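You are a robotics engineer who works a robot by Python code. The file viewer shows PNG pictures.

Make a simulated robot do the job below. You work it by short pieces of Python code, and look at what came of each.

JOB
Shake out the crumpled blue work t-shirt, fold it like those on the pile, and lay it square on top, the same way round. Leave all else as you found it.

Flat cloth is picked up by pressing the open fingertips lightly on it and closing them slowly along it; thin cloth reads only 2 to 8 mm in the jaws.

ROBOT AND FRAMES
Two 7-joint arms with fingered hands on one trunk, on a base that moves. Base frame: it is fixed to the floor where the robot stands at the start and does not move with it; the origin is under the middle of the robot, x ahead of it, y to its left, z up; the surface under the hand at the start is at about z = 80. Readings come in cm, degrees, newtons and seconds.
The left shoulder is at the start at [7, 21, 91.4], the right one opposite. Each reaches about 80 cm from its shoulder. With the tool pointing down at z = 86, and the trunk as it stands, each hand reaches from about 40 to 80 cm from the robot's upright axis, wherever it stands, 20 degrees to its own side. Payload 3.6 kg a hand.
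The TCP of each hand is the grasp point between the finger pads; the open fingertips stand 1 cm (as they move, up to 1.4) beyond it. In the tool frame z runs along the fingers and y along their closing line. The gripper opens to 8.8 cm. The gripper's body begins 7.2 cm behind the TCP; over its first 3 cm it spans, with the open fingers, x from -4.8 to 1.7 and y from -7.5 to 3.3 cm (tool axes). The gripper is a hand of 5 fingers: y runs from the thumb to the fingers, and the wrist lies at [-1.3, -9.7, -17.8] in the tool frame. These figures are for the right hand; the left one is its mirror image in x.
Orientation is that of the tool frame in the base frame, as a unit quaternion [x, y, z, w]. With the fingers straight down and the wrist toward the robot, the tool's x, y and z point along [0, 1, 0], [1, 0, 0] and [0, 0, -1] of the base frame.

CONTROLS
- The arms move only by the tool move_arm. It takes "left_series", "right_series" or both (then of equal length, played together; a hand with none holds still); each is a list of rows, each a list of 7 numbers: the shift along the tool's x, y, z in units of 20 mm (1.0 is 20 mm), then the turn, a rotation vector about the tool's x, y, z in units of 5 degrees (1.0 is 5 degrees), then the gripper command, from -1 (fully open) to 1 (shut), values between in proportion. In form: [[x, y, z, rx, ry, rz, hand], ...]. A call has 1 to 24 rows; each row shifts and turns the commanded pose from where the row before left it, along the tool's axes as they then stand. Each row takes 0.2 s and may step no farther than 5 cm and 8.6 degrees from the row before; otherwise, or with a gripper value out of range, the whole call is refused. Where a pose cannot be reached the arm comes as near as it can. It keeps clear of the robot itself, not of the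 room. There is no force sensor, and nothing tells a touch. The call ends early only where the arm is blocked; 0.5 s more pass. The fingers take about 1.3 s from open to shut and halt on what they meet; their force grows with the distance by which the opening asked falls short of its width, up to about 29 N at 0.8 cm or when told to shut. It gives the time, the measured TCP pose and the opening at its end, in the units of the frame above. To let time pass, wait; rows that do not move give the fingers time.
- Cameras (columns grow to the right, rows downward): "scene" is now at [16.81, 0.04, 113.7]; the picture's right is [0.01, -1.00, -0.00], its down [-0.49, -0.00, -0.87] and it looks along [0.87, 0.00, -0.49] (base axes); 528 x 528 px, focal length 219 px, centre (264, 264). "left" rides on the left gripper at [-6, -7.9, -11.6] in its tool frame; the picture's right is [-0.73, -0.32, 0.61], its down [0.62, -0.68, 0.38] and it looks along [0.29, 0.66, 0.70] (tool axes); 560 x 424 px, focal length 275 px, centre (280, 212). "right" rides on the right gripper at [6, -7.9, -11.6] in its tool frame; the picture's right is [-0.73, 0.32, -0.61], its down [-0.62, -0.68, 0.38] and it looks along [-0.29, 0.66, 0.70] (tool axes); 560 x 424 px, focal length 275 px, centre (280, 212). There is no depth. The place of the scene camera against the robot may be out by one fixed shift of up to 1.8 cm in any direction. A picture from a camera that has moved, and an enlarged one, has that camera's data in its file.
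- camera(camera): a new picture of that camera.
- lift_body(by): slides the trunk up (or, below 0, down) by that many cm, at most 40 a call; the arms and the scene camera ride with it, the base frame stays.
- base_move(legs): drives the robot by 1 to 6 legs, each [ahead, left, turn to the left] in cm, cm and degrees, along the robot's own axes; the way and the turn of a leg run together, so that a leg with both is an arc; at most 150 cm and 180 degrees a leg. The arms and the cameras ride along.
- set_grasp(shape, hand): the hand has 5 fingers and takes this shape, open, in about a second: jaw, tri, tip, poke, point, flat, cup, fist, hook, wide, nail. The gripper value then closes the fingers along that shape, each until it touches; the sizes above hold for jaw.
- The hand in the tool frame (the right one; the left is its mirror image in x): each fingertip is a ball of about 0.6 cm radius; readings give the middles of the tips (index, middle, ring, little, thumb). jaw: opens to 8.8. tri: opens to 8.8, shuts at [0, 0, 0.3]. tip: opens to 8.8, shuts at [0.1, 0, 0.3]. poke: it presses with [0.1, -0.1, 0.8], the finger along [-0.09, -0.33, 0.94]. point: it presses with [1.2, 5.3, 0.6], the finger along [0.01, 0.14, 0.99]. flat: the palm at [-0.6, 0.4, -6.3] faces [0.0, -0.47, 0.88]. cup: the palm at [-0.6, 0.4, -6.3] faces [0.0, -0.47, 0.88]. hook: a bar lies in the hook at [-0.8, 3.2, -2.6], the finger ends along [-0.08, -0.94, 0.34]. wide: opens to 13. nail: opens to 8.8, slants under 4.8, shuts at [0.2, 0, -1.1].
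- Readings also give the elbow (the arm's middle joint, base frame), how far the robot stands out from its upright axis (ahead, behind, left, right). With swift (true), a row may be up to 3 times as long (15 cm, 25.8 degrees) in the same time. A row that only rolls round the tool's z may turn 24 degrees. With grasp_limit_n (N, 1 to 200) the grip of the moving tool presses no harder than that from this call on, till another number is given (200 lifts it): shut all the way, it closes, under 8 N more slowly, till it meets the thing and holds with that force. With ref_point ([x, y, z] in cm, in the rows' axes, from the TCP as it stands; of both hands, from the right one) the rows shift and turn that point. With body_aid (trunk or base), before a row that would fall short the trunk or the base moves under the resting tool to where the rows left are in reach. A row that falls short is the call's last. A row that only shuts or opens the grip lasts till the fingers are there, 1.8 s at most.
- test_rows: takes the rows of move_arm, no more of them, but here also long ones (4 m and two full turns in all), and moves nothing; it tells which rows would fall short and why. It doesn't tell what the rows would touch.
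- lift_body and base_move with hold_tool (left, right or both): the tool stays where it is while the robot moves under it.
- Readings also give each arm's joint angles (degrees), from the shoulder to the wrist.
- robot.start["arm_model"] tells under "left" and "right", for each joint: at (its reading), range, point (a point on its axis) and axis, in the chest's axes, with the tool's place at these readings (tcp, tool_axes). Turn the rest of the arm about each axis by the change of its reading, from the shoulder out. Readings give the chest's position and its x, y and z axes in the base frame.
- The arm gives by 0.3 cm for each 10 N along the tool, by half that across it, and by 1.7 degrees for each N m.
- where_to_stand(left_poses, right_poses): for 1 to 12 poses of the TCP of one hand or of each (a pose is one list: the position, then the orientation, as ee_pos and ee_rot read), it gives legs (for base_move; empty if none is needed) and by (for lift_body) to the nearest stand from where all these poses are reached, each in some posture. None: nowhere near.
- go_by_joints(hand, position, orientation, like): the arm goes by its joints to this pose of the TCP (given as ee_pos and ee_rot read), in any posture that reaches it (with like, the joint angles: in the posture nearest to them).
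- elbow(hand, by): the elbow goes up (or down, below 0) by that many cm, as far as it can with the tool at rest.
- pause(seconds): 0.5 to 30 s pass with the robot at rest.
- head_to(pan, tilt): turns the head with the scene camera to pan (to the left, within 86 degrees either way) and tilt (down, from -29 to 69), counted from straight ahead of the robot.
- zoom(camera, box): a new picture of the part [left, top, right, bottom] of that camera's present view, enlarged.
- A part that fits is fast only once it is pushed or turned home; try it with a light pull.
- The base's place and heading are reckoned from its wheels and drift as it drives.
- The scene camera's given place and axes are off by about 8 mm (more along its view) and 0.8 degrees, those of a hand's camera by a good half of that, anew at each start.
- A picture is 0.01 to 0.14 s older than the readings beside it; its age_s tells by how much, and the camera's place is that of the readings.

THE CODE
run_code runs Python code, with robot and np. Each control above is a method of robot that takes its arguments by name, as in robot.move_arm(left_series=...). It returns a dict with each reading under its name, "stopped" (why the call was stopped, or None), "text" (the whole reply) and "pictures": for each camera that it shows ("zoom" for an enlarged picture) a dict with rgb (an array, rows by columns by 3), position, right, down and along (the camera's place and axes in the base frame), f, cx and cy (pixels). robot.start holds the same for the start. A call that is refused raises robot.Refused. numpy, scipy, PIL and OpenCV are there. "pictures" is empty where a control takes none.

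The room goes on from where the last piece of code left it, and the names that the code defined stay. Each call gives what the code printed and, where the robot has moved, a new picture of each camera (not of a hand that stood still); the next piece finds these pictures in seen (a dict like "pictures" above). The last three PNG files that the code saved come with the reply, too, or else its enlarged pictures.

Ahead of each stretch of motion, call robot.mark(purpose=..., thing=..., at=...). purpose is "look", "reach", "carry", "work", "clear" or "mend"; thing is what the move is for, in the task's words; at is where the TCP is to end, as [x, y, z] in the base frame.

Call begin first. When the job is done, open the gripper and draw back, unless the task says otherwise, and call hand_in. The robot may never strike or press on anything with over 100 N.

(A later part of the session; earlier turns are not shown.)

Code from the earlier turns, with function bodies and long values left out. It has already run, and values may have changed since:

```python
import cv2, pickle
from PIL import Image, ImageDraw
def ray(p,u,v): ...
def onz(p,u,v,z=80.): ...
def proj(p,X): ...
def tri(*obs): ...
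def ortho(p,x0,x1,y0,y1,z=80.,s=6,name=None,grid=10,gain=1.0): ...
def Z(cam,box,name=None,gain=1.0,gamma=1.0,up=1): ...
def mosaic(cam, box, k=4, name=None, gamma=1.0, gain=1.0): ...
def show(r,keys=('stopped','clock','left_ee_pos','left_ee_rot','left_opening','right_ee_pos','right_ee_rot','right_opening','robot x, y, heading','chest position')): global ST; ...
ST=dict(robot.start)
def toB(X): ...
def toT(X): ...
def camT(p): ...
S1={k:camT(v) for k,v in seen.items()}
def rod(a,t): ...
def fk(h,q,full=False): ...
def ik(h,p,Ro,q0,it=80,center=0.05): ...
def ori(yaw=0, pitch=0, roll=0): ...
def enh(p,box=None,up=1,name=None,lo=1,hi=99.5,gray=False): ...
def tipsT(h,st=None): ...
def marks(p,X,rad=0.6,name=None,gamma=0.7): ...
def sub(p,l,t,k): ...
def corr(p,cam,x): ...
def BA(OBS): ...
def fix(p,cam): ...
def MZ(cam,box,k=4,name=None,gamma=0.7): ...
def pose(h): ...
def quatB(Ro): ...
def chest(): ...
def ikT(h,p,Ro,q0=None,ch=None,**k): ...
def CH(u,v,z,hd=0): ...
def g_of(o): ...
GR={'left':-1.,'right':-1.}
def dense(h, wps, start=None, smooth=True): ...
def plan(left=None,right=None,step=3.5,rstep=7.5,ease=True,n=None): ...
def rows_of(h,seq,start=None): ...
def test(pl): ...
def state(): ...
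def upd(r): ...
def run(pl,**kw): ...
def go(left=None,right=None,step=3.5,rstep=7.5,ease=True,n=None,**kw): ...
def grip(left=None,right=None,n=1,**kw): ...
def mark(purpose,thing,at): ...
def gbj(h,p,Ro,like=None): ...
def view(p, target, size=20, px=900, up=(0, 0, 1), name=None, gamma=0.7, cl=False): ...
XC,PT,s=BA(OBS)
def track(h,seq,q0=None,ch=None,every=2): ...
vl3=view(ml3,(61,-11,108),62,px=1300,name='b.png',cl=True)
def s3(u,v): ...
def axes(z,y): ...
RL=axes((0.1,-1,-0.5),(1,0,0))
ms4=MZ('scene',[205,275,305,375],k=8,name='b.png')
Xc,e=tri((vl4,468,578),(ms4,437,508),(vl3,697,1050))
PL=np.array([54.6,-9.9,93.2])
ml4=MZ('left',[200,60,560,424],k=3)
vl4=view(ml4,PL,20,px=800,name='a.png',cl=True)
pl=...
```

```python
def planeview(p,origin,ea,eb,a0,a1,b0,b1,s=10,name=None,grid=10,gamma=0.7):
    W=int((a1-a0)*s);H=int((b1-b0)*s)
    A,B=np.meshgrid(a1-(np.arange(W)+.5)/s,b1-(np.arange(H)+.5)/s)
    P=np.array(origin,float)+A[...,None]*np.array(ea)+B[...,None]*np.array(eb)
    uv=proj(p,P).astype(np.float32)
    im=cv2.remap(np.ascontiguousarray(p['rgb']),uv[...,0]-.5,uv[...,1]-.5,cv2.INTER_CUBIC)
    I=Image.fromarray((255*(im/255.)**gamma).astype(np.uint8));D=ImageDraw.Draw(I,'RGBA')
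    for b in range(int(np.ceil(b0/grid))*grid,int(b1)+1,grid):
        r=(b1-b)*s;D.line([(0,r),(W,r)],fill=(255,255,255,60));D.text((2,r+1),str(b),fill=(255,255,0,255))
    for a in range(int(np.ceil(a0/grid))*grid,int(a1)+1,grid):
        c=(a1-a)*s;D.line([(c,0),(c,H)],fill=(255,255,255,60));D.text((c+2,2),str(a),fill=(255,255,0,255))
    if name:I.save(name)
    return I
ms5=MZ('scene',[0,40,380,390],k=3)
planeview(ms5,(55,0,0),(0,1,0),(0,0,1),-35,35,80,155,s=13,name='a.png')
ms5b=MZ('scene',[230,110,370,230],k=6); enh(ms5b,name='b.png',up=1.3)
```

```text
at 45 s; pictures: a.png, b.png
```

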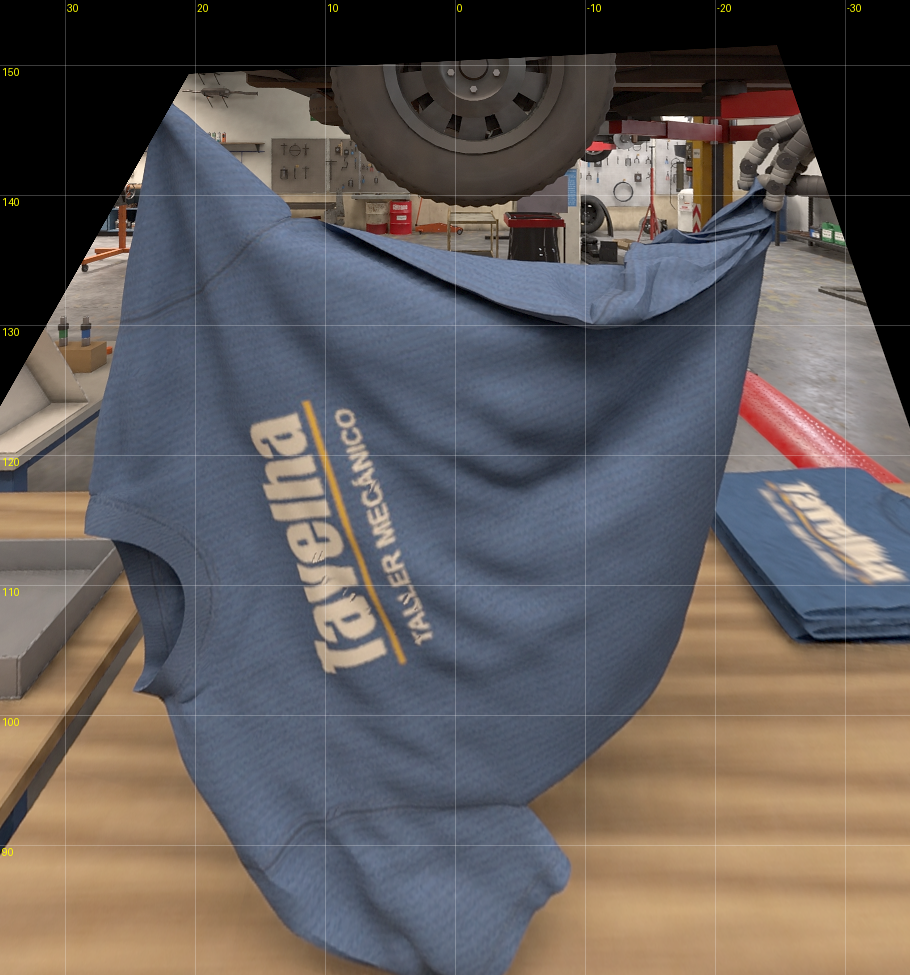

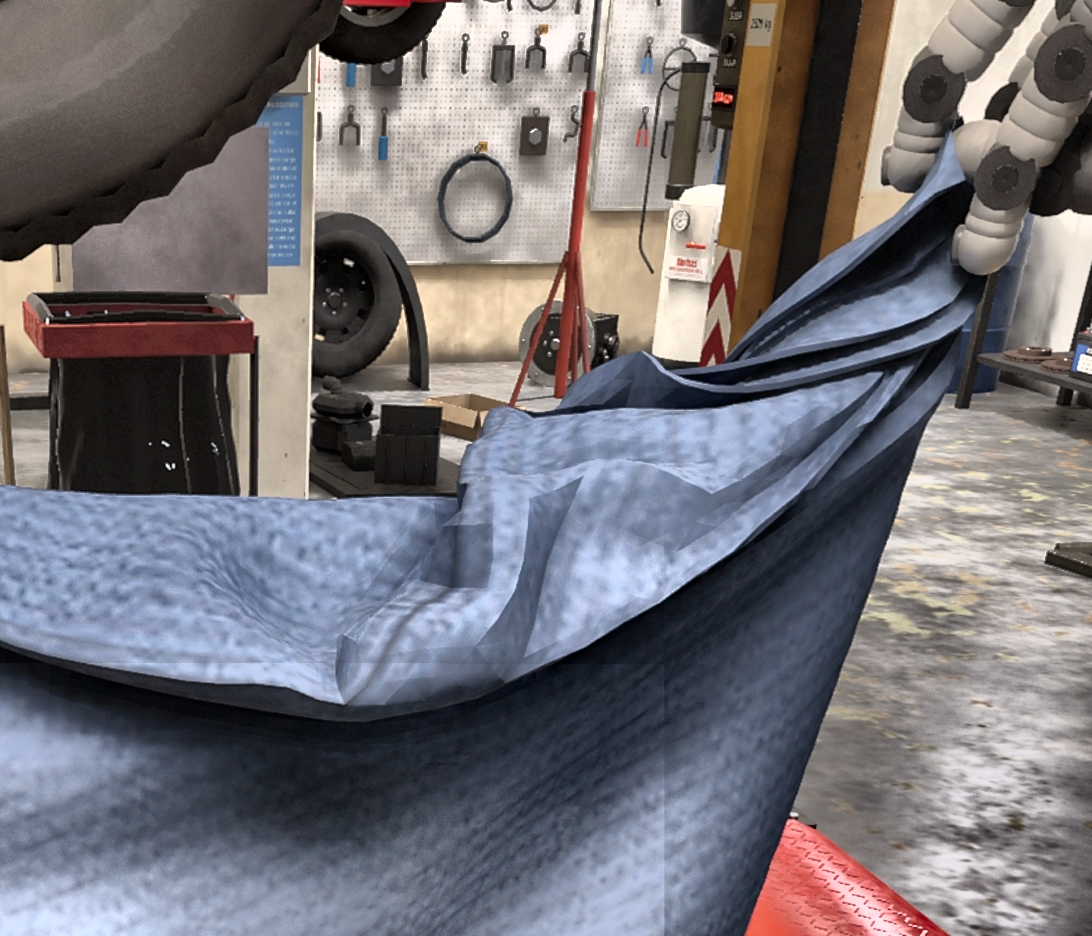

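```python
upd(robot.head_to(pan=0,tilt=35))
L1=np.array([52,25,159.]);R1=np.array([56,-25.5,146.])
RLh=ori(-25,55);RRh=ori(45,60,-5)
pl=plan(left=[(L1,RLh,1)],right=[(R1,RRh,1)],step=3.5)
for d in [(5,0,2),(10,0,4),(3,0,0),(-4,0,-3),(3,0,0),(10,0,4),(3,0,0),(-4,0,-3),(-2,0,-1),(0,0,0)]:
    pl['left'].append((L1+d,RLh,1));pl['right'].append((R1+d,RRh,1))
print(np.linalg.norm(L1-R1));track('left',pl['left'],every=3);track('right',pl['right'],every=3);t=test(pl)
if 'every row' in t['text']:
    mark('work','blue t-shirt: shake it out',L1)
    run(pl,swift=True);state()
    fr=[]
    for i in range(8):
        r=robot.camera(camera='scene');fr.append(r['pictures']['scene']['rgb'][20:440,40:480]);print(r['text'][-60:].replace('\n',' '))
    Image.fromarray(np.vstack([np.hstack(fr[:4]),np.hstack(fr[4:])])).save('a.png')
```

```text
52.29961758942411
l 0 [ 54.  24. 149.] [ 98.  48. -31.  94.  71. -71.  16.] 0.0 0.0
l 3 [ 52.  25. 158.] [111.  42. -32.  80.  71. -74.  11.] 0.0 0.0
l 6 [ 62.  25. 163.] [127.  22. -35.  31.  70. -64. -16.] 0.0 0.0
l 9 [ 55.  25. 159.] [113.  38. -33.  72.  70. -72.   6.] 0.0 0.0
l 12 [ 48.  25. 156.] [108.  48. -29.  92.  73. -77.  18.] 0.0 0.0
l 14 [ 52.  25. 159.] [113.  41. -32.  78.  71. -75.  10.] 0.0 0.0
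r 0 [ 55. -24. 141.] [ 85.  63. -40.  96. 111. -44. -18.] 0.0 0.0
r 3 [ 56. -25. 145.] [ 90.  59. -39.  87. 112. -47. -21.] 0.0 0.0
r 6 [ 66. -26. 150.] [105.  35. -41.  45. 111. -58. -42.] 0.0 0.0
r 9 [ 59. -26. 146.] [ 91.  52. -38.  78. 111. -50. -26.] 0.0 0.0
r 12 [ 52. -26. 143.] [ 81.  67. -33.  99. 114. -43. -18.] 0.0 0.0
r 14 [ 56. -26. 146.] [ 89.  57. -36.  86. 110. -49. -21.] 0.0 0.0
test: 15 rows; every row is in reach
left fingertips at the last pose, as now bent (base frame): [[46.8, 33.6, 158.9], [46.7, 35.3, 158.5], [47.0, 36.6, 158.6], [46.6, 38.1, 159.4], [46.7, 34.3, 159.0]]
right fingertips at the last pose, as now bent (base frame): [[59.1, -15.0, 145.4], [60.5, -13.8, 147.0], [61.6, -16.0, 146.2], [62.2, -17.3, 147.0], [60.0, -14.8, 147.0]]
left [ 52.19  25.16 158.81] z [ 0.74 -0.35 -0.57] y [ 0.52 -0.24  0.82] open 0.0 q [117, 46, -43, 77, 78, -68, 11] elbow [ 26.03  41.7  133.99]
right [ 56.29 -25.53 145.81] z [ 0.64  0.58 -0.5 ] y [0.3  0.4  0.86] open 0.02 q [90, 57, -38, 86, 112, -47, -21] elbow [ 24.87 -45.81 123.95]
chest [  0.31  -0.03 121.38] hd 0.0 t 51.4
taken
taken
taken
taken
taken
taken
taken
taken
at 52 s; pictures: scene, right, left, a.png
```

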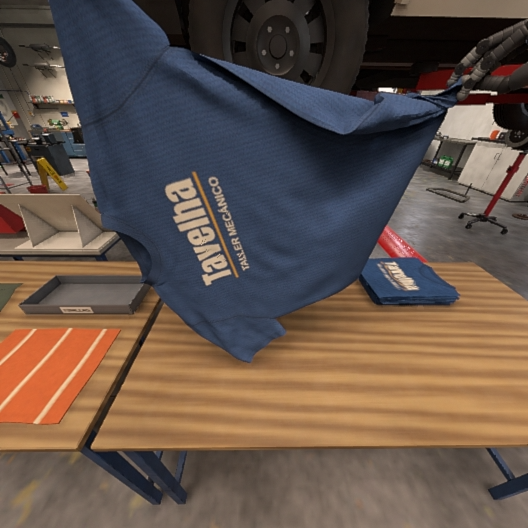

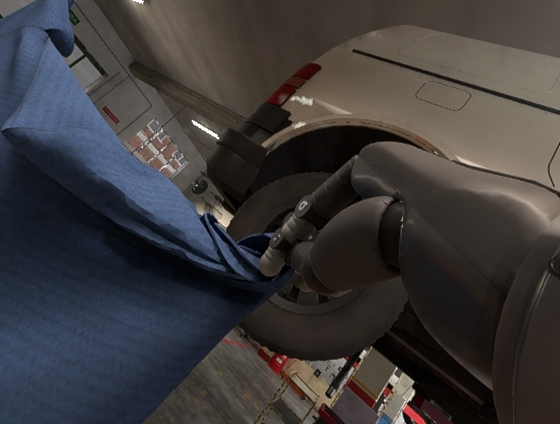

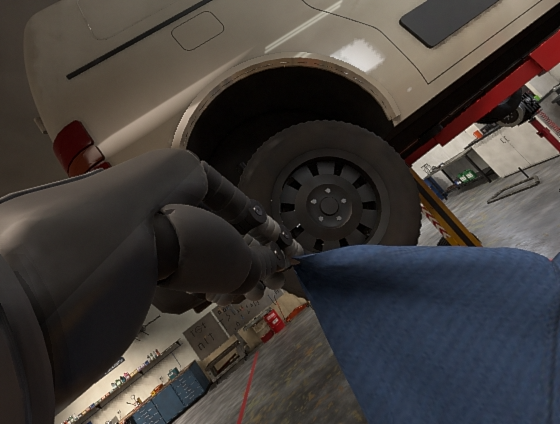

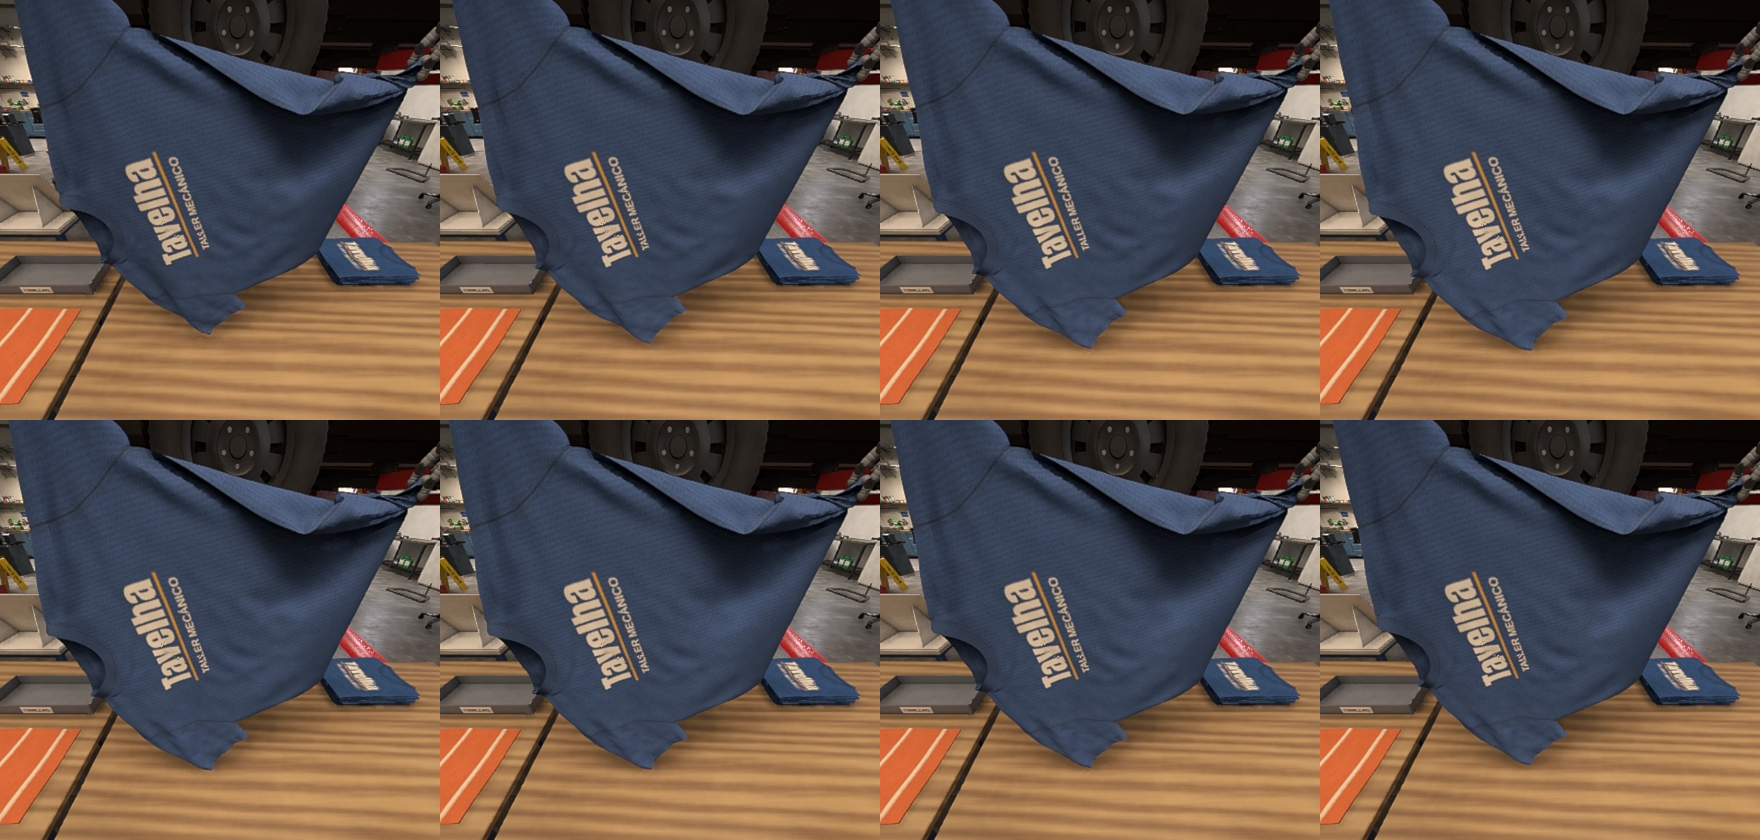

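```python
ms6=MZ('scene',[30,0,500,380],k=3)
a=(L1-R1)*[1,1,0];a/=np.linalg.norm(a)
planeview(ms6,(54,0,0),a,(0,0,1),-35,40,80,155,s=13,name='a.png')
ms6b=MZ('scene',[300,50,480,170],k=6); enh(ms6b,name='b.png',up=1.1)
S6=fix(seen['scene'],'scene')
print(onz(corr(S1['scene'],'scene',XC),262,428,30),onz(corr(S1['scene'],'scene',XC),262,428,20),onz(corr(S1['scene'],'scene',XC),262,428,40))
print(ST['stands out'])
```

```text
[22.5  -1.86 30.  ] [23.14 -1.98 20.  ] [21.85 -1.73 40.  ]
[59.0, 26.7, 49.2, 53.3]
at 55 s; pictures: a.png, b.png
```

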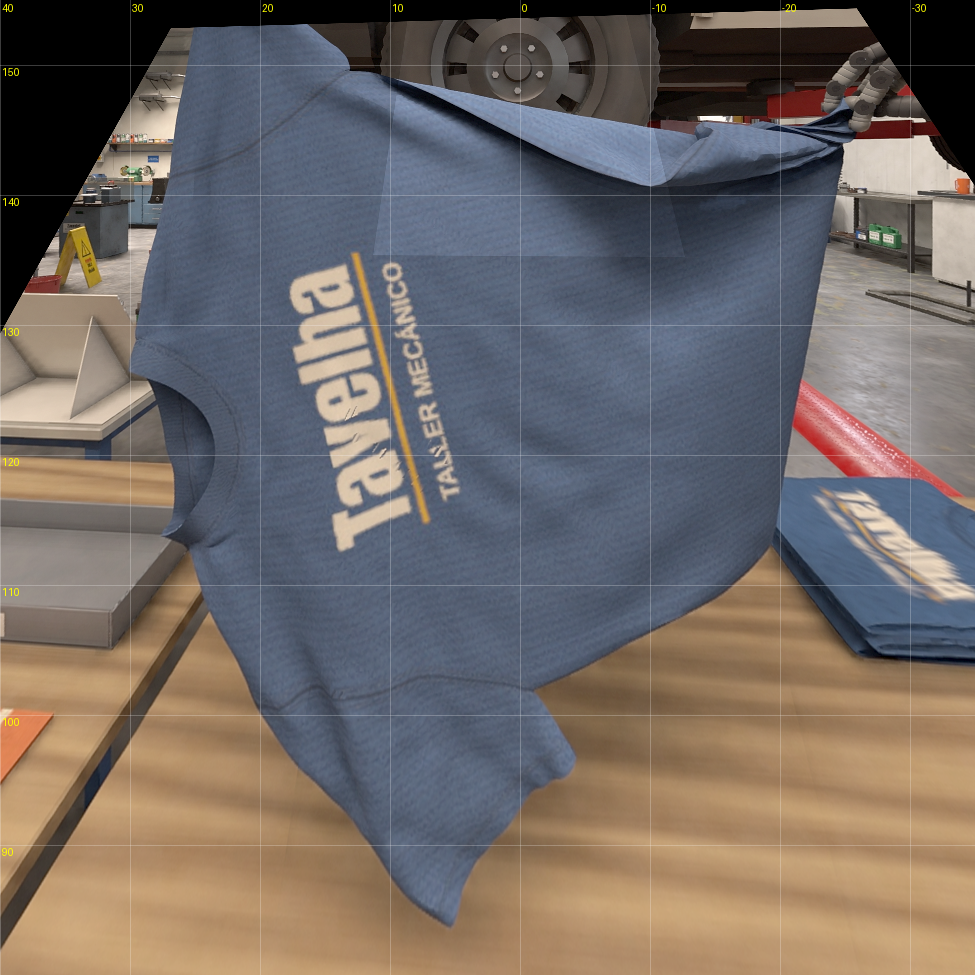

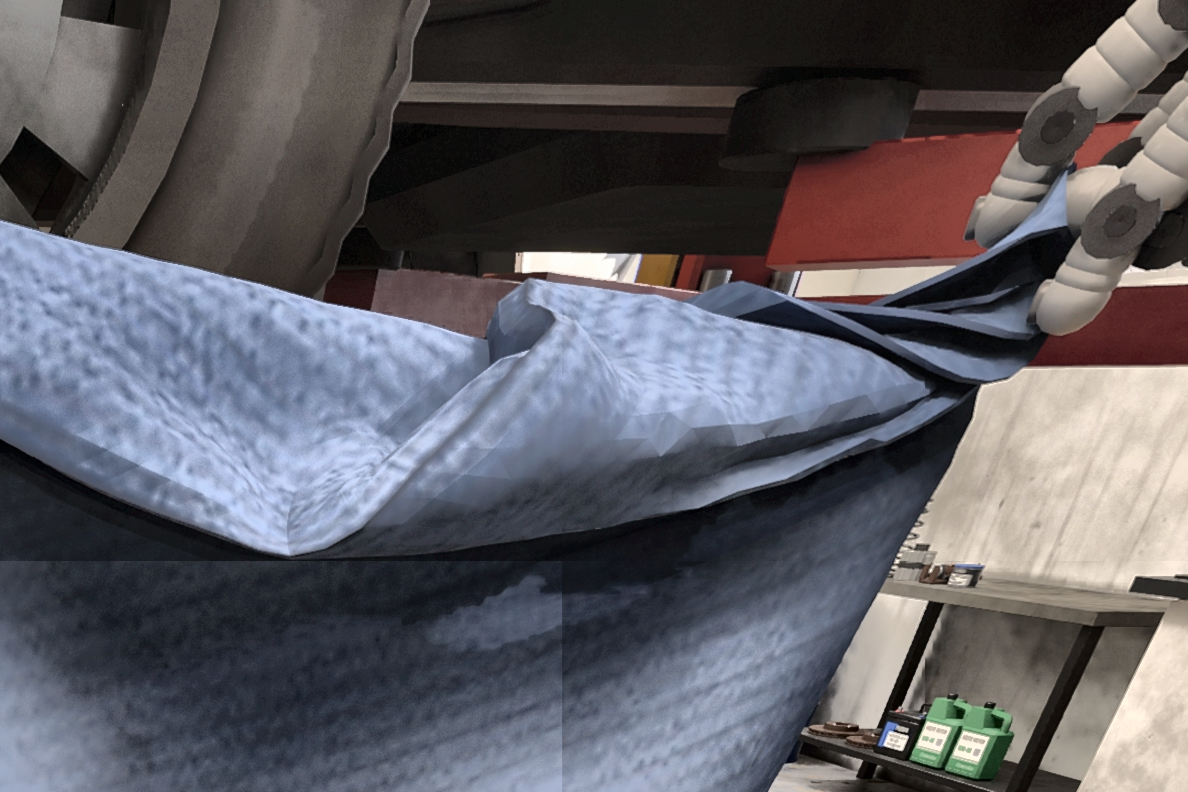

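```python
RR2=ori(70,40,0)
pl=plan(left=[((53,14,159),None,1),((54,6,158),ori(-30,55),1)],right=[((56,-25,130),ori(60,50),1),((55,-15,114),RR2,1)],step=4)
print(np.round([np.linalg.norm(a[0]-b[0]) for a,b in zip(pl['left'],pl['right'])]))
track('right',pl['right'],every=3);t=test(pl)
if 'every row' in t['text']:
    mark('work','blue t-shirt: let the hem hang for a corner grip',(55,-15,114))
    run(pl)
    p=np.array([55,-15,114.])
    seq=[(p,RR2,0.4),(p,RR2,-0.2),(p,RR2,-0.4),(p+(-.5,-1,.3),RR2,-0.4),(p+(-1.5,-3.5,.8),RR2,-0.4),(p+(-2.5,-6,1),RR2,-0.4),(p+(-3,-7,1),RR2,-0.4)]
    mark('clear','hem of the blue t-shirt',seq[-1][0])
    run({'right':seq});state()
```

```text
[52. 50. 49. 49. 49. 49. 48. 48. 49. 49.]
r 0 [ 56. -26. 144.] [ 87.  59. -38.  86. 115. -48. -24.] 0.0 0.0
r 3 [ 56. -25. 132.] [ 71.  61. -34.  88. 129. -54. -40.] 0.0 0.0
r 6 [ 56. -21. 121.] [ 59.  59. -36.  92. 131. -55. -49.] 0.0 0.0
r 9 [ 55. -15. 114.] [ 56.  54. -42.  96. 125. -51. -50.] 0.0 0.0
test: 10 rows; every row is in reach
left fingertips at the last pose, as now bent (base frame): [[52.1, 15.1, 158.1], [52.1, 16.8, 157.7], [52.5, 18.1, 157.8], [52.2, 19.6, 158.6], [52.0, 15.8, 158.4]]
right fingertips at the last pose, as now bent (base frame): [[56.1, -5.3, 113.8], [57.1, -3.3, 114.6], [58.8, -5.1, 114.2], [60.0, -5.7, 115.1], [57.0, -4.3, 115.1]]
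right off by [-0.26  0.16  0.32]
left [ 53.91   5.98 158.02] z [ 0.71 -0.41 -0.57] y [ 0.49 -0.29  0.82] open 0.0 q [118, 27, -50, 81, 64, -63, 30] elbow [ 30.79  33.29 136.39]
right [ 52.09 -22.2  114.9 ] z [ 0.22  0.6  -0.77] y [0.26 0.72 0.64] open 5.8 q [49, 64, -34, 97, 134, -56, -56] elbow [ 19.4  -48.07 113.96]
chest [  0.3   -0.1  121.27] hd 0.0 t 61.7
at 62 s; pictures: scene, right, left
```

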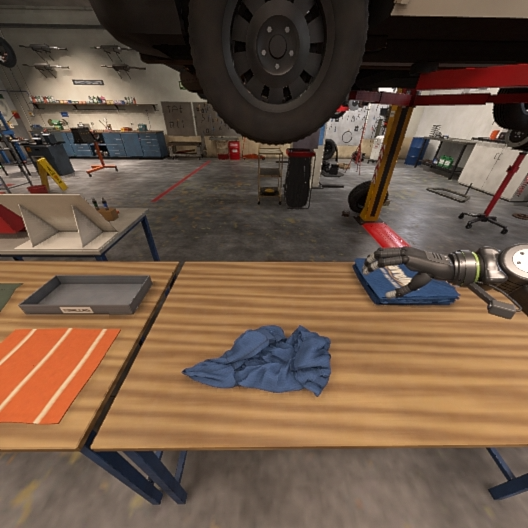

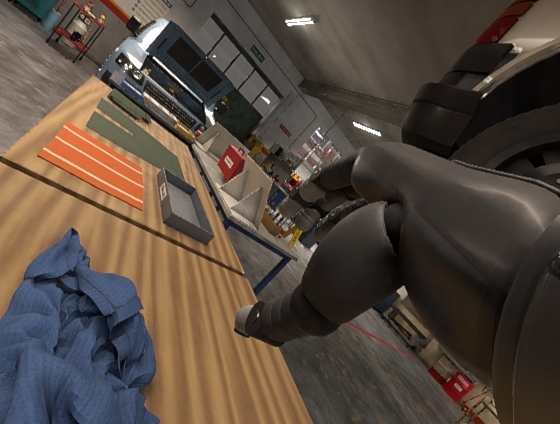

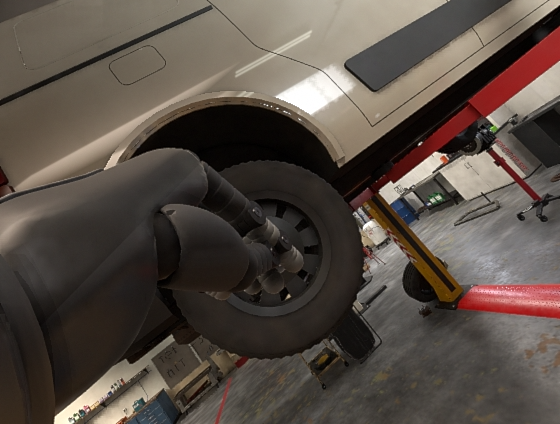

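```python
ms7=MZ('scene',[175,315,345,405],k=8); enh(ms7,name='a.png')
ortho(ms7,40,80,-25,35,z=82,s=20,name='b.png',grid=5,gain=1.6)
mr7=MZ('right',[0,220,180,424],k=5); vr7=view(mr7,(57,5,82),45,px=1100,name='c.png',cl=True)
print(ST['left_fingertips'])
```

```text
[[-0.72, -0.04, 0.18], [0.92, -0.61, -0.16], [2.31, 0.2, -0.07], [3.59, 0.38, -0.99], [0.1, 0.84, -0.21]]
at 69 s; pictures: a.png, b.png, c.png
```

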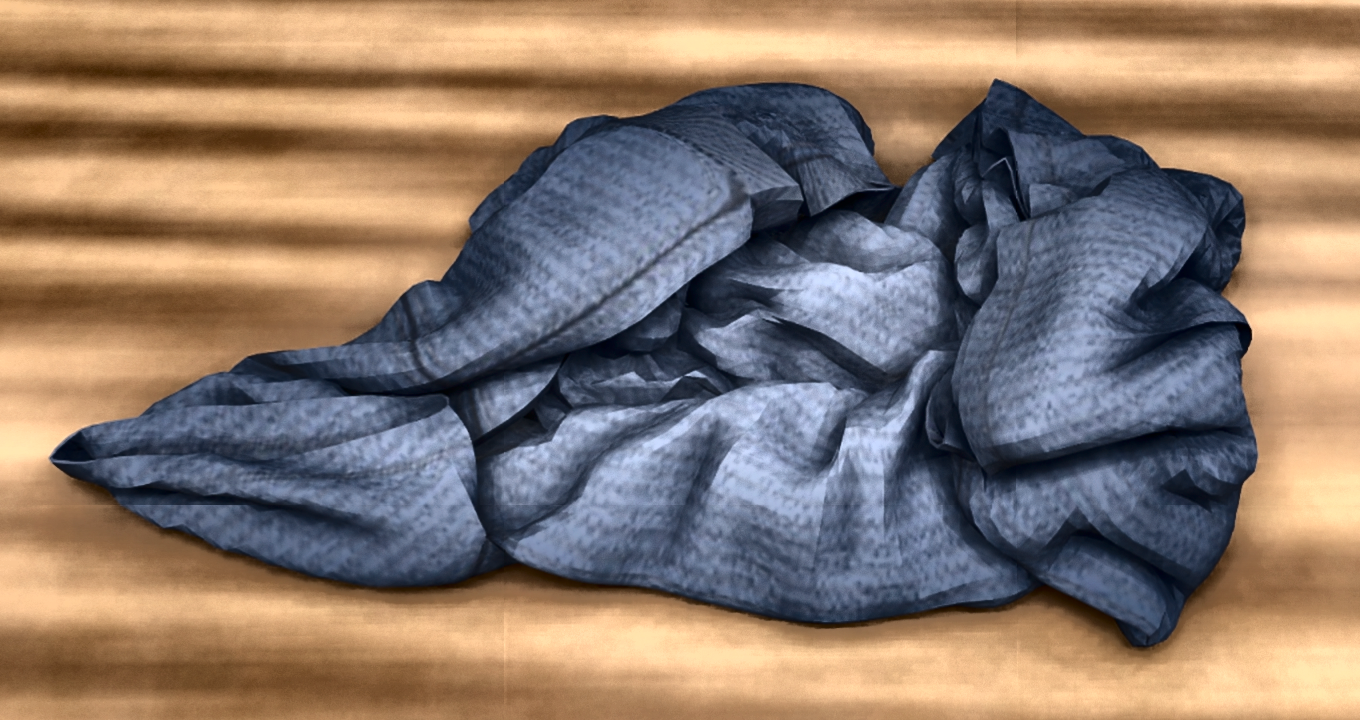

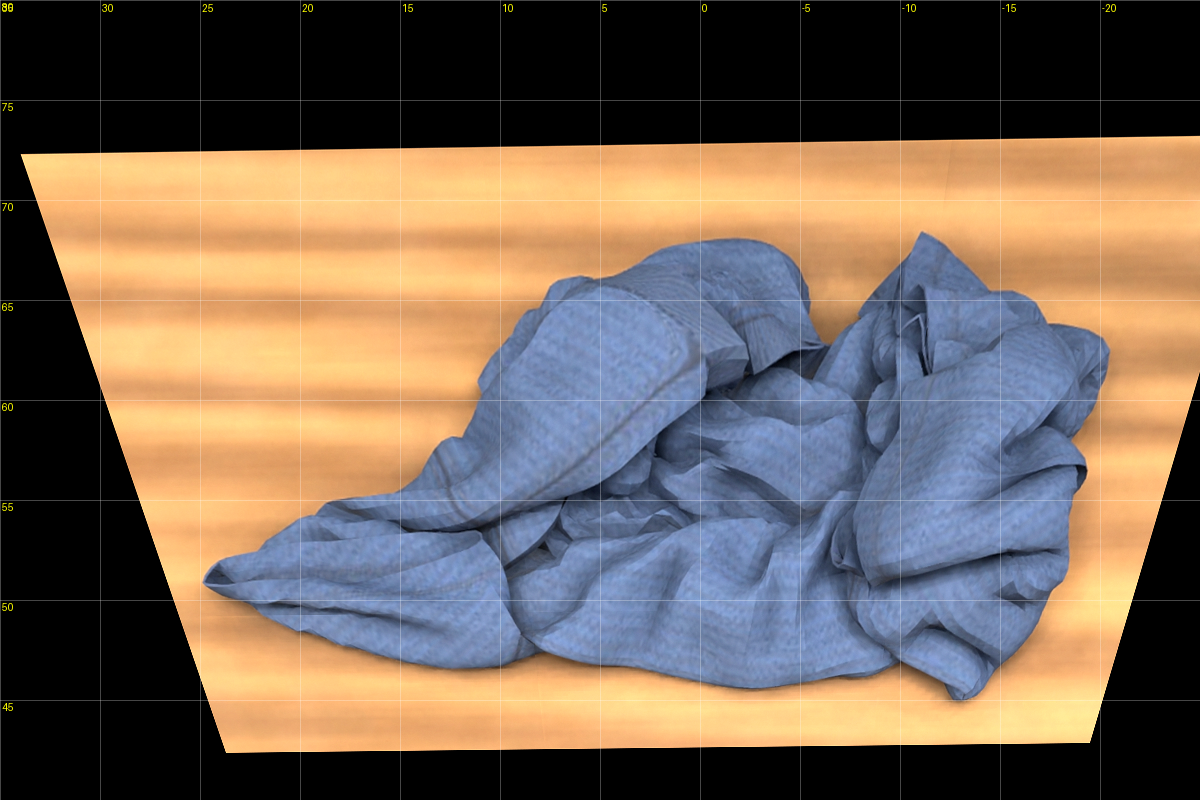

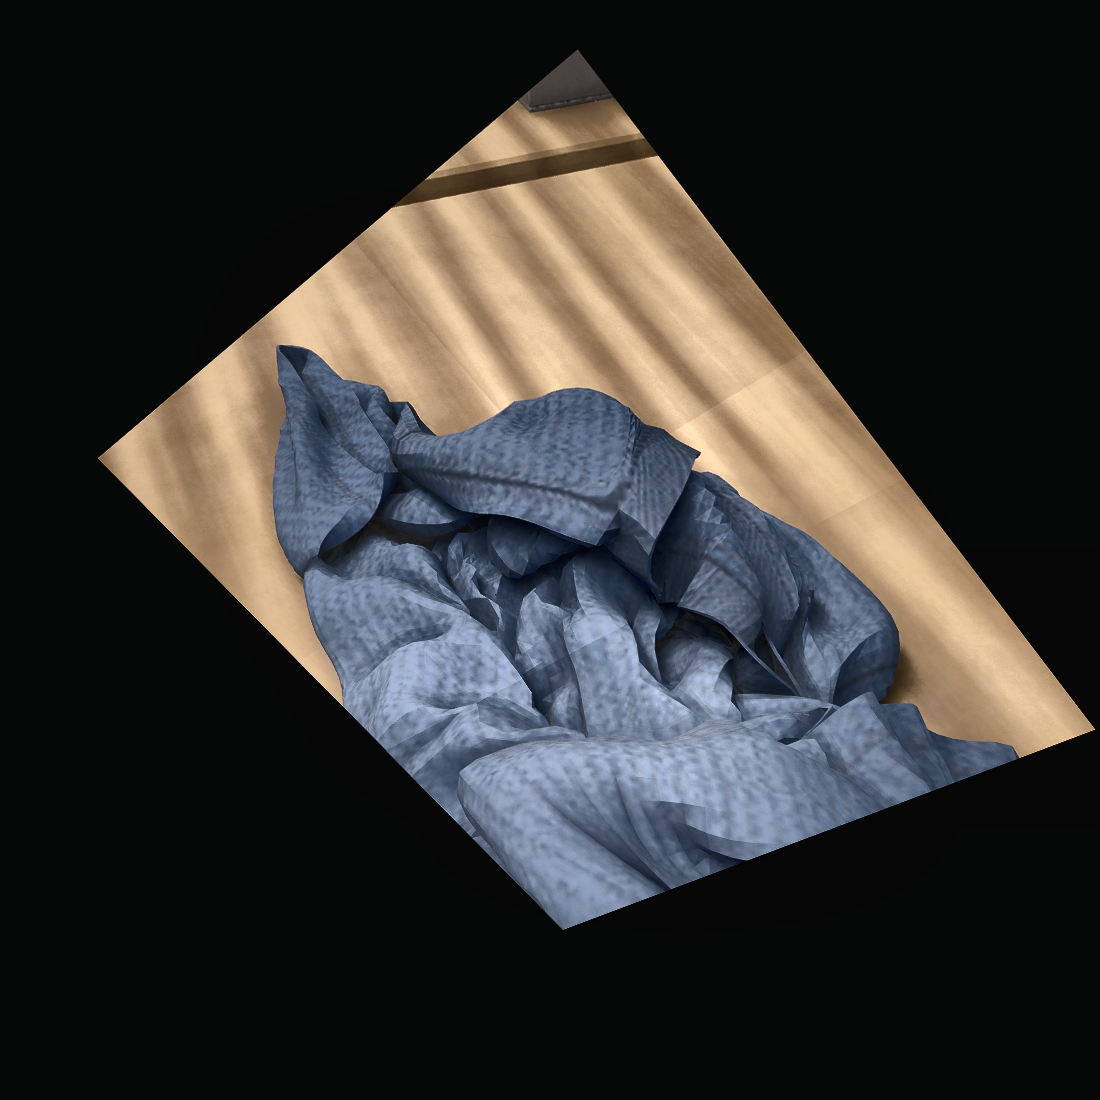

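```python
m=MZ('scene',[275,315,345,405],k=12); enh(m,name='a.png')
m=MZ('scene',[178,340,250,396],k=14); enh(m,name='b.png')
for h,p,o in[('left',(51,20,81),ori(0,0)),('left',(51,20,81),ori(-15,0)),('right',(52,-10,85),ori(120,0)),('right',(52,-10,85),ori(45,0)),('right',(52,-10,85),ori(-30,0))]:
    print(h,p,ikT(h,p,o))
```

```text
left (51, 20, 81) (array([ 47.36,  50.67, -77.96, 105.17,  23.02, -58.72,  69.53]), np.float64(1.7404671430534633e-14), np.float64(3.52354051286019e-14))
left (51, 20, 81) (array([ 45.19,  52.9 , -74.33, 103.49,  31.21, -48.16,  49.47]), np.float64(2.2469334198890888e-14), np.float64(1.9977012749950965e-14))
right (52, -10, 85) (array([ 70.08,  26.73, -90.07,  62.23, 116.77, -72.85, -94.28]), np.float64(8.881784197001252e-15), np.float64(4.036954243560562e-14))
right (52, -10, 85) (array([ 55.31,  42.76, -77.42,  99.07,  54.85, -46.32,  14.12]), np.float64(2.0791723739534308e-14), np.float64(4.356114504644205e-14))
right (52, -10, 85) (array([  85.79,   22.52, -119.46,   99.69,   44.69,  -77.92,  123.95]), np.float64(1.3411200035432724e-14), np.float64(4.5644578348793086e-14))
at 75 s; pictures: a.png, b.png
```

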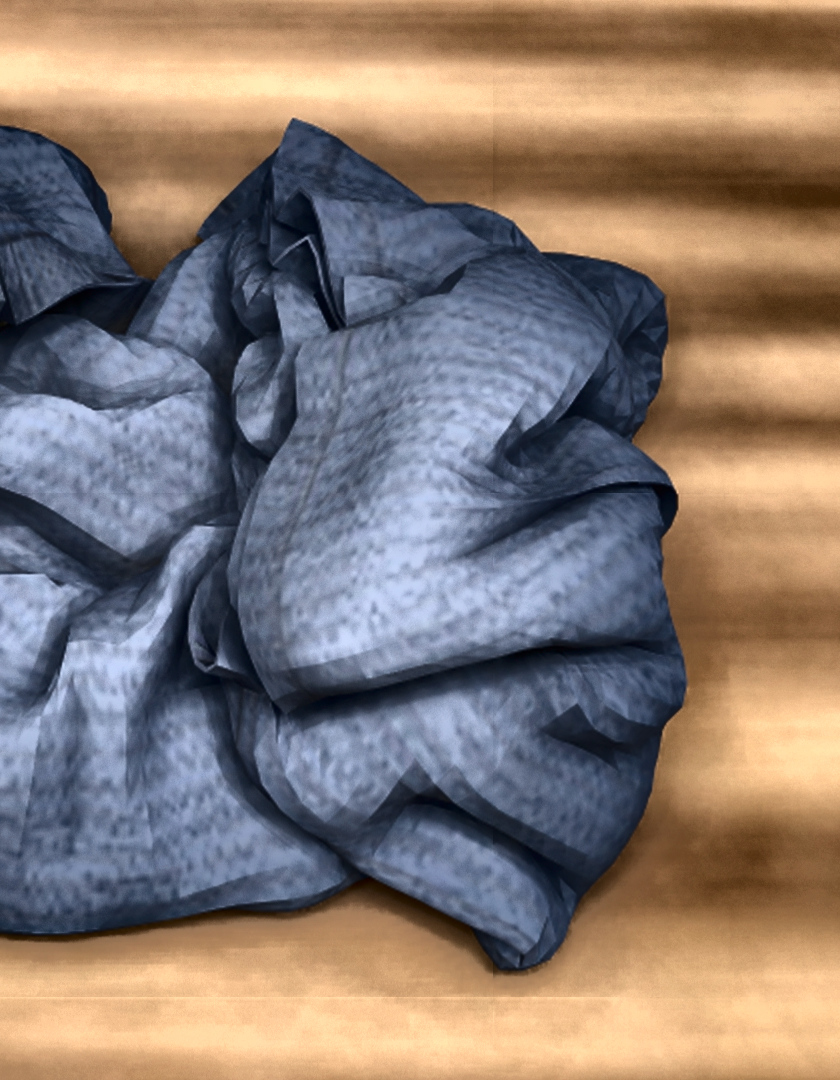

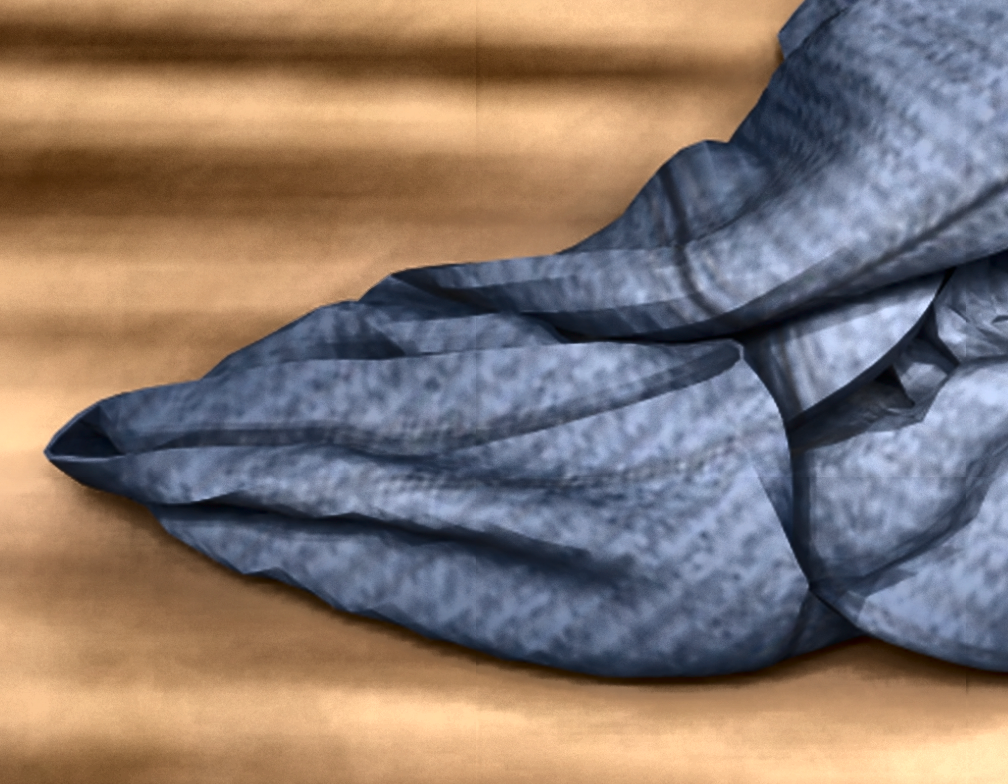

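```python
RLg=ori(-5,0);PLg=np.array([52,20.3,81.3])
pl=plan(left=[((53,16,115),ori(-15,25),g_of(8)),(PLg+(0,0,6),RLg,None)],step=4.5)
track('left',pl['left'],every=4);t=test(pl)
if 'every row' in t['text']:
    mark('mend','sleeve of the fallen blue t-shirt',PLg)
    run(pl);state();print(tipsT('left'))
    ml8=MZ('left',[220,130,560,424],k=4); vl8=view(ml8,(52,18,81),22,px=1000,name='a.png',cl=True)
```

```text
l 0 [ 54.   7. 156.] [117.  30. -51.  85.  64. -64.  32.] 0.0 0.0
l 4 [ 54.  11. 140.] [102.  46. -54. 111.  60. -69.  45.] 0.0 0.0
l 8 [ 53.  14. 123.] [ 87.  57. -61. 126.  52. -68.  53.] 0.0 0.0
l 12 [ 53.  18. 106.] [ 71.  61. -70. 127.  40. -65.  60.] 0.0 0.0
l 16 [52. 20. 89.] [ 59.  56. -79. 113.  34. -60.  62.] 0.0 0.0
l 17 [52. 20. 87.] [ 58.  55. -80. 110.  34. -59.  62.] 0.0 0.0
test: 18 rows; every row is in reach
left fingertips at the last pose, as now bent (base frame): [[47.1, 28.9, 87.1], [46.5, 30.3, 87.4], [47.1, 31.8, 87.3], [47.2, 33.1, 88.3], [48.3, 29.7, 87.7]]
left [51.68 20.25 87.13] z [ 0.  0. -1.] y [ 1.   -0.09  0.  ] open 7.94 q [57, 55, -80, 111, 33, -59, 62] elbow [ 23.78  44.59 111.46]
right [ 52.09 -22.15 114.94] z [ 0.22  0.6  -0.77] y [0.26 0.72 0.64] open 5.8 q [49, 64, -34, 97, 134, -57, -56] elbow [ 19.35 -48.2  113.98]
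chest [  0.28  -0.04 121.32] hd 0.0 t 81.0
[[55.84 19.4  86.66]
 [56.34 20.77 86.77]
 [56.52 22.1  87.  ]
 [56.36 23.43 88.55]
 [47.17 20.68 86.95]]
at 81 s; pictures: scene, left, a.png
```

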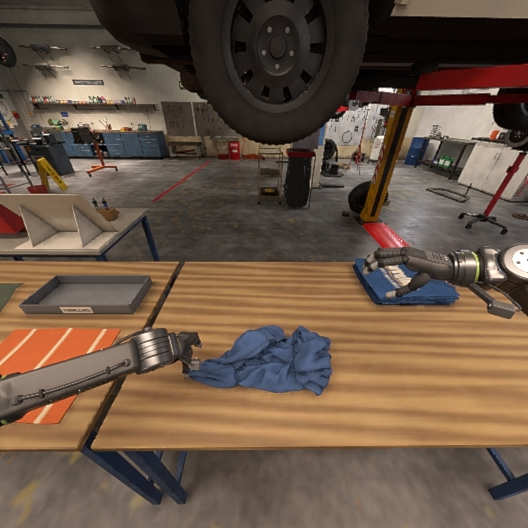

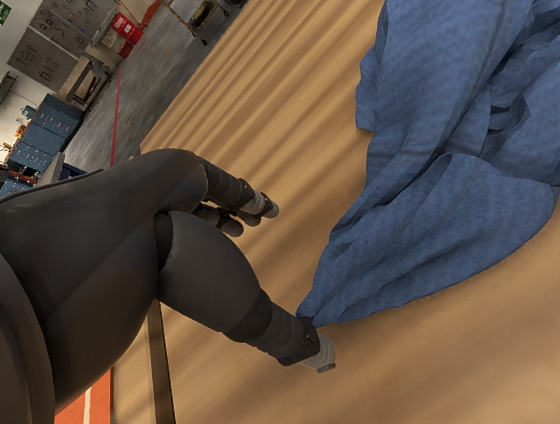

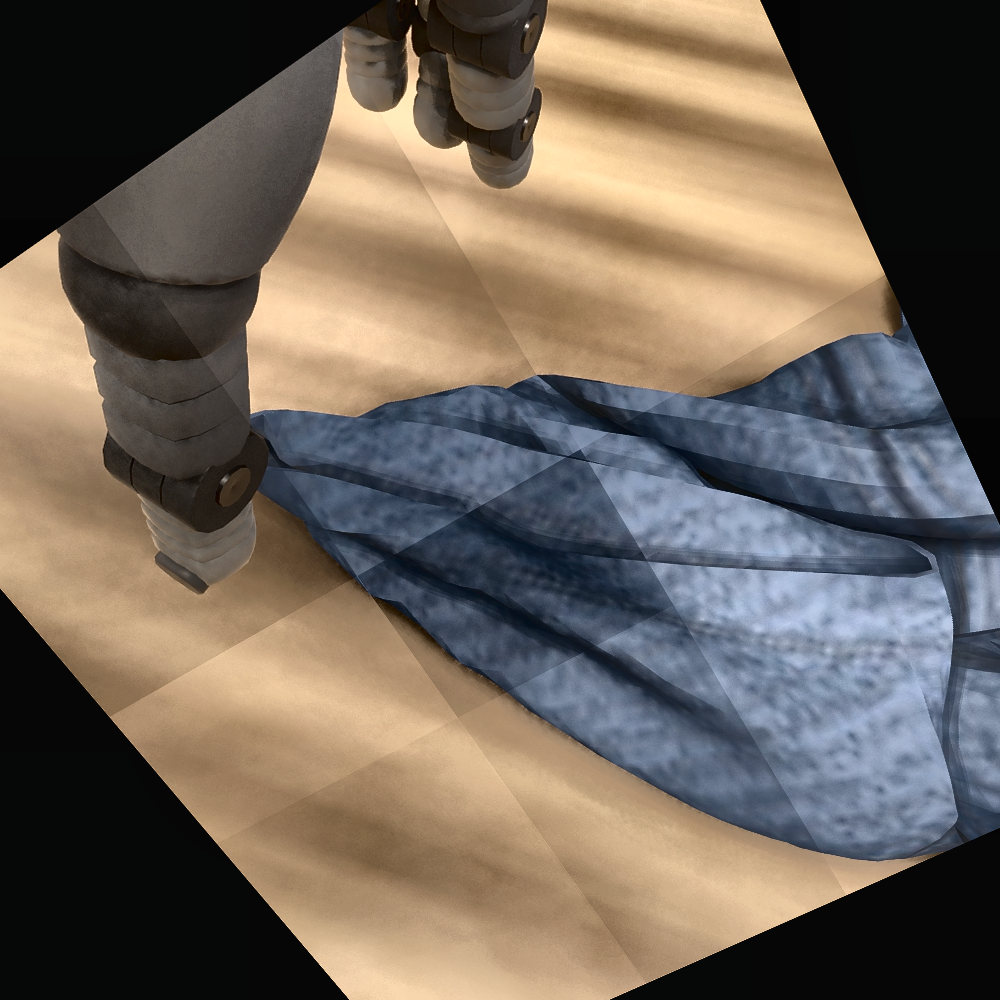

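```python
mb=m
for a,b in [((935,565),(738,350)),((370,597),(245,573)),((460,662),(335,607)),((540,376),(393,273)),((358,417),(200,378)),((305,522),(150,505))]:
    print(tri((vl8,*a),(mb,*b)))
print([onz(vl8,*a,80.6) for a in[(370,597),(460,662),(358,417),(480,385)]])
```

```text
(array([50.98, 10.44, 85.76]), [0.02, 0.02])
(array([48.81, 20.  , 81.36]), [0.31, 0.31])
(array([47.6 , 17.61, 82.84]), [0.4, 0.4])
(array([51.83, 17.26, 86.64]), [0.16, 0.16])
(array([55.86, 24.03, 75.8 ]), [0.25, 0.25])
(array([50.42, 22.46, 80.49]), [0.44, 0.44])
[array([49.07, 19.89, 80.6 ]), array([48.39, 17.58, 80.6 ]), array([53.12, 21.96, 80.6 ]), array([54.94, 19.57, 80.6 ])]
at 81 s; pictures: none, as the robot has not moved
```

```python
PLg=np.array([51.9,19.8,81.3])
pl=plan(left=[(PLg,RLg,None)],step=2.5)
pl['left']+=[(PLg,RLg,GR['left'])]
run(pl);state();print(ST['left_fingertips'],tipsT('left')[:,2])
run({'left':[(PLg,RLg,g) for g in np.r_[np.linspace(-.6,1,7),1]]},grasp_limit_n=14);state();print(ST['left_fingertips'],tipsT('left')[:,2])
ml8=MZ('left',[200,130,480,380],k=3); vl8=view(ml8,PLg,14,px=800,name='a.png')
```

```text
left [52.17 19.8  81.58] z [-0.  0. -1.] y [ 1.   -0.09 -0.  ] open 7.94 q [53, 51, -83, 103, 27, -53, 66] elbow [ 24.36  43.11 108.81]
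right [ 52.11 -22.15 114.93] z [ 0.22  0.6  -0.77] y [0.26 0.72 0.64] open 5.8 q [49, 64, -34, 97, 134, -57, -56] elbow [ 19.54 -47.97 113.63]
chest [  0.29  -0.04 121.23] hd 0.0 t 82.9
[[-0.48, 4.22, 0.47], [0.93, 4.6, 0.36], [2.27, 4.66, 0.13], [3.58, 4.39, -1.42], [0.04, -4.53, 0.18]] [81.1  81.21 81.44 82.99 81.41]
left [51.7  19.67 81.27] z [-0. -0. -1.] y [ 1.   -0.09 -0.  ] open 1.11 q [52, 51, -83, 104, 26, -53, 66] elbow [ 24.2   43.45 108.67]
right [ 52.11 -22.15 114.93] z [ 0.22  0.6  -0.77] y [0.26 0.72 0.64] open 5.8 q [49, 64, -34, 97, 134, -57, -56] elbow [ 19.54 -47.97 113.63]
chest [  0.28  -0.05 121.23] hd 0.0 t 86.4
[[-0.36, 1.32, 0.29], [1.04, 0.95, 0.23], [2.2, 0.88, 0.16], [3.61, 0.96, -1.01], [-0.13, -0.15, -0.16]] [80.98 81.03 81.1  82.27 81.43]
at 86 s; pictures: scene, left, a.png
```

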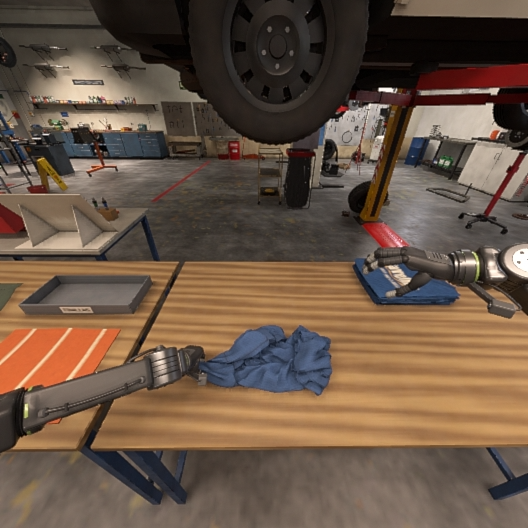

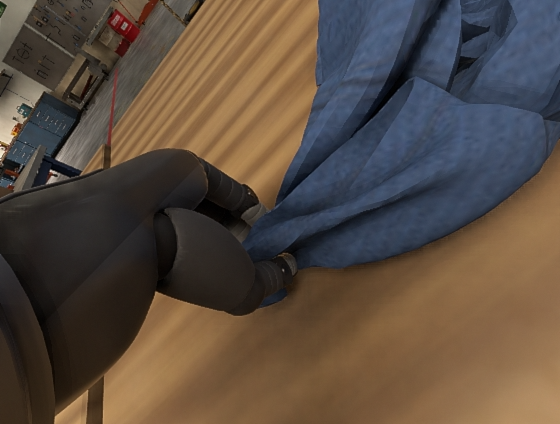

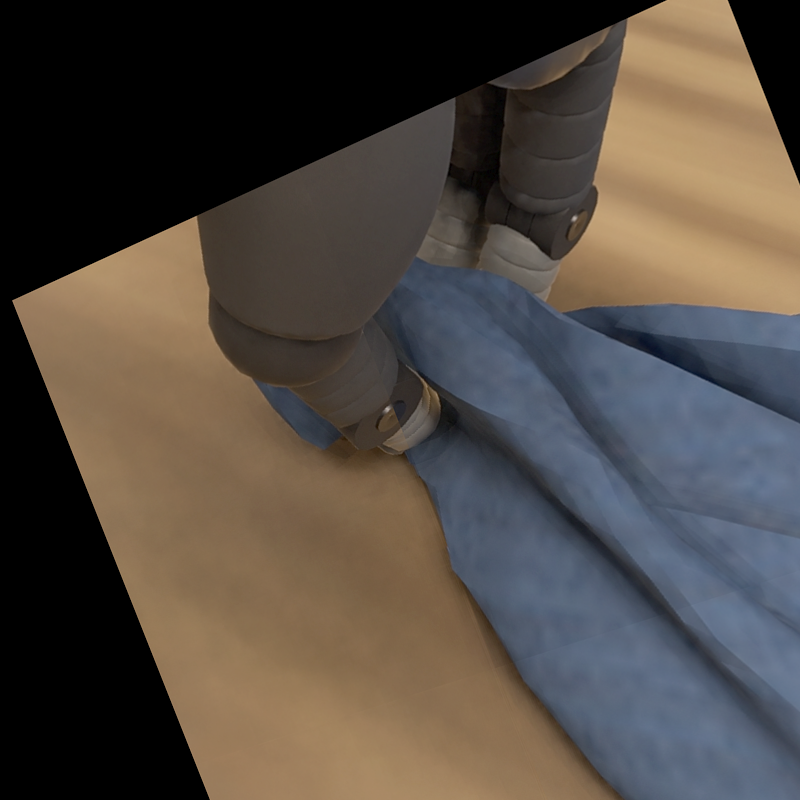

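```python
pl=plan(left=[((52,17,92),ori(-8,5),1),((54,6,152),ori(-30,50),1)],step=4)
t=test(pl)
if 'every row' in t['text']:
    mark('mend','blue t-shirt: lift it by the sleeve',(54,6,152))
    run(pl);state();print(ST['left_fingertips'])
    ms9=MZ('scene',[160,20,340,400],k=4); im=enh(ms9); Image.fromarray(np.hstack([im[:760],im[760:]])).save('a.png')
```

```text
test: 20 rows; every row is in reach
left fingertips at the last pose, as now bent (base frame): [[52.5, 15.2, 152.7], [52.8, 16.6, 152.5], [53.1, 17.9, 152.6], [52.8, 19.4, 153.4], [51.5, 15.9, 151.8]]
left [ 53.76   6.03 151.77] z [ 0.67 -0.38 -0.64] y [ 0.56 -0.32  0.77] open 0.66 q [114, 33, -53, 92, 64, -65, 36] elbow [ 30.9   35.56 133.9 ]
right [ 52.13 -22.18 114.92] z [ 0.22  0.6  -0.77] y [0.26 0.72 0.64] open 5.8 q [49, 64, -34, 97, 134, -56, -56] elbow [ 19.63 -48.15 113.54]
chest [  0.37  -0.14 121.52] hd 0.0 t 91.7
[[-0.65, 1.16, 0.47], [0.89, 0.88, 0.44], [2.33, 0.54, 0.11], [3.54, 0.57, -0.98], [-0.29, -0.16, -0.02]]
at 93 s; pictures: scene, left, a.png
```

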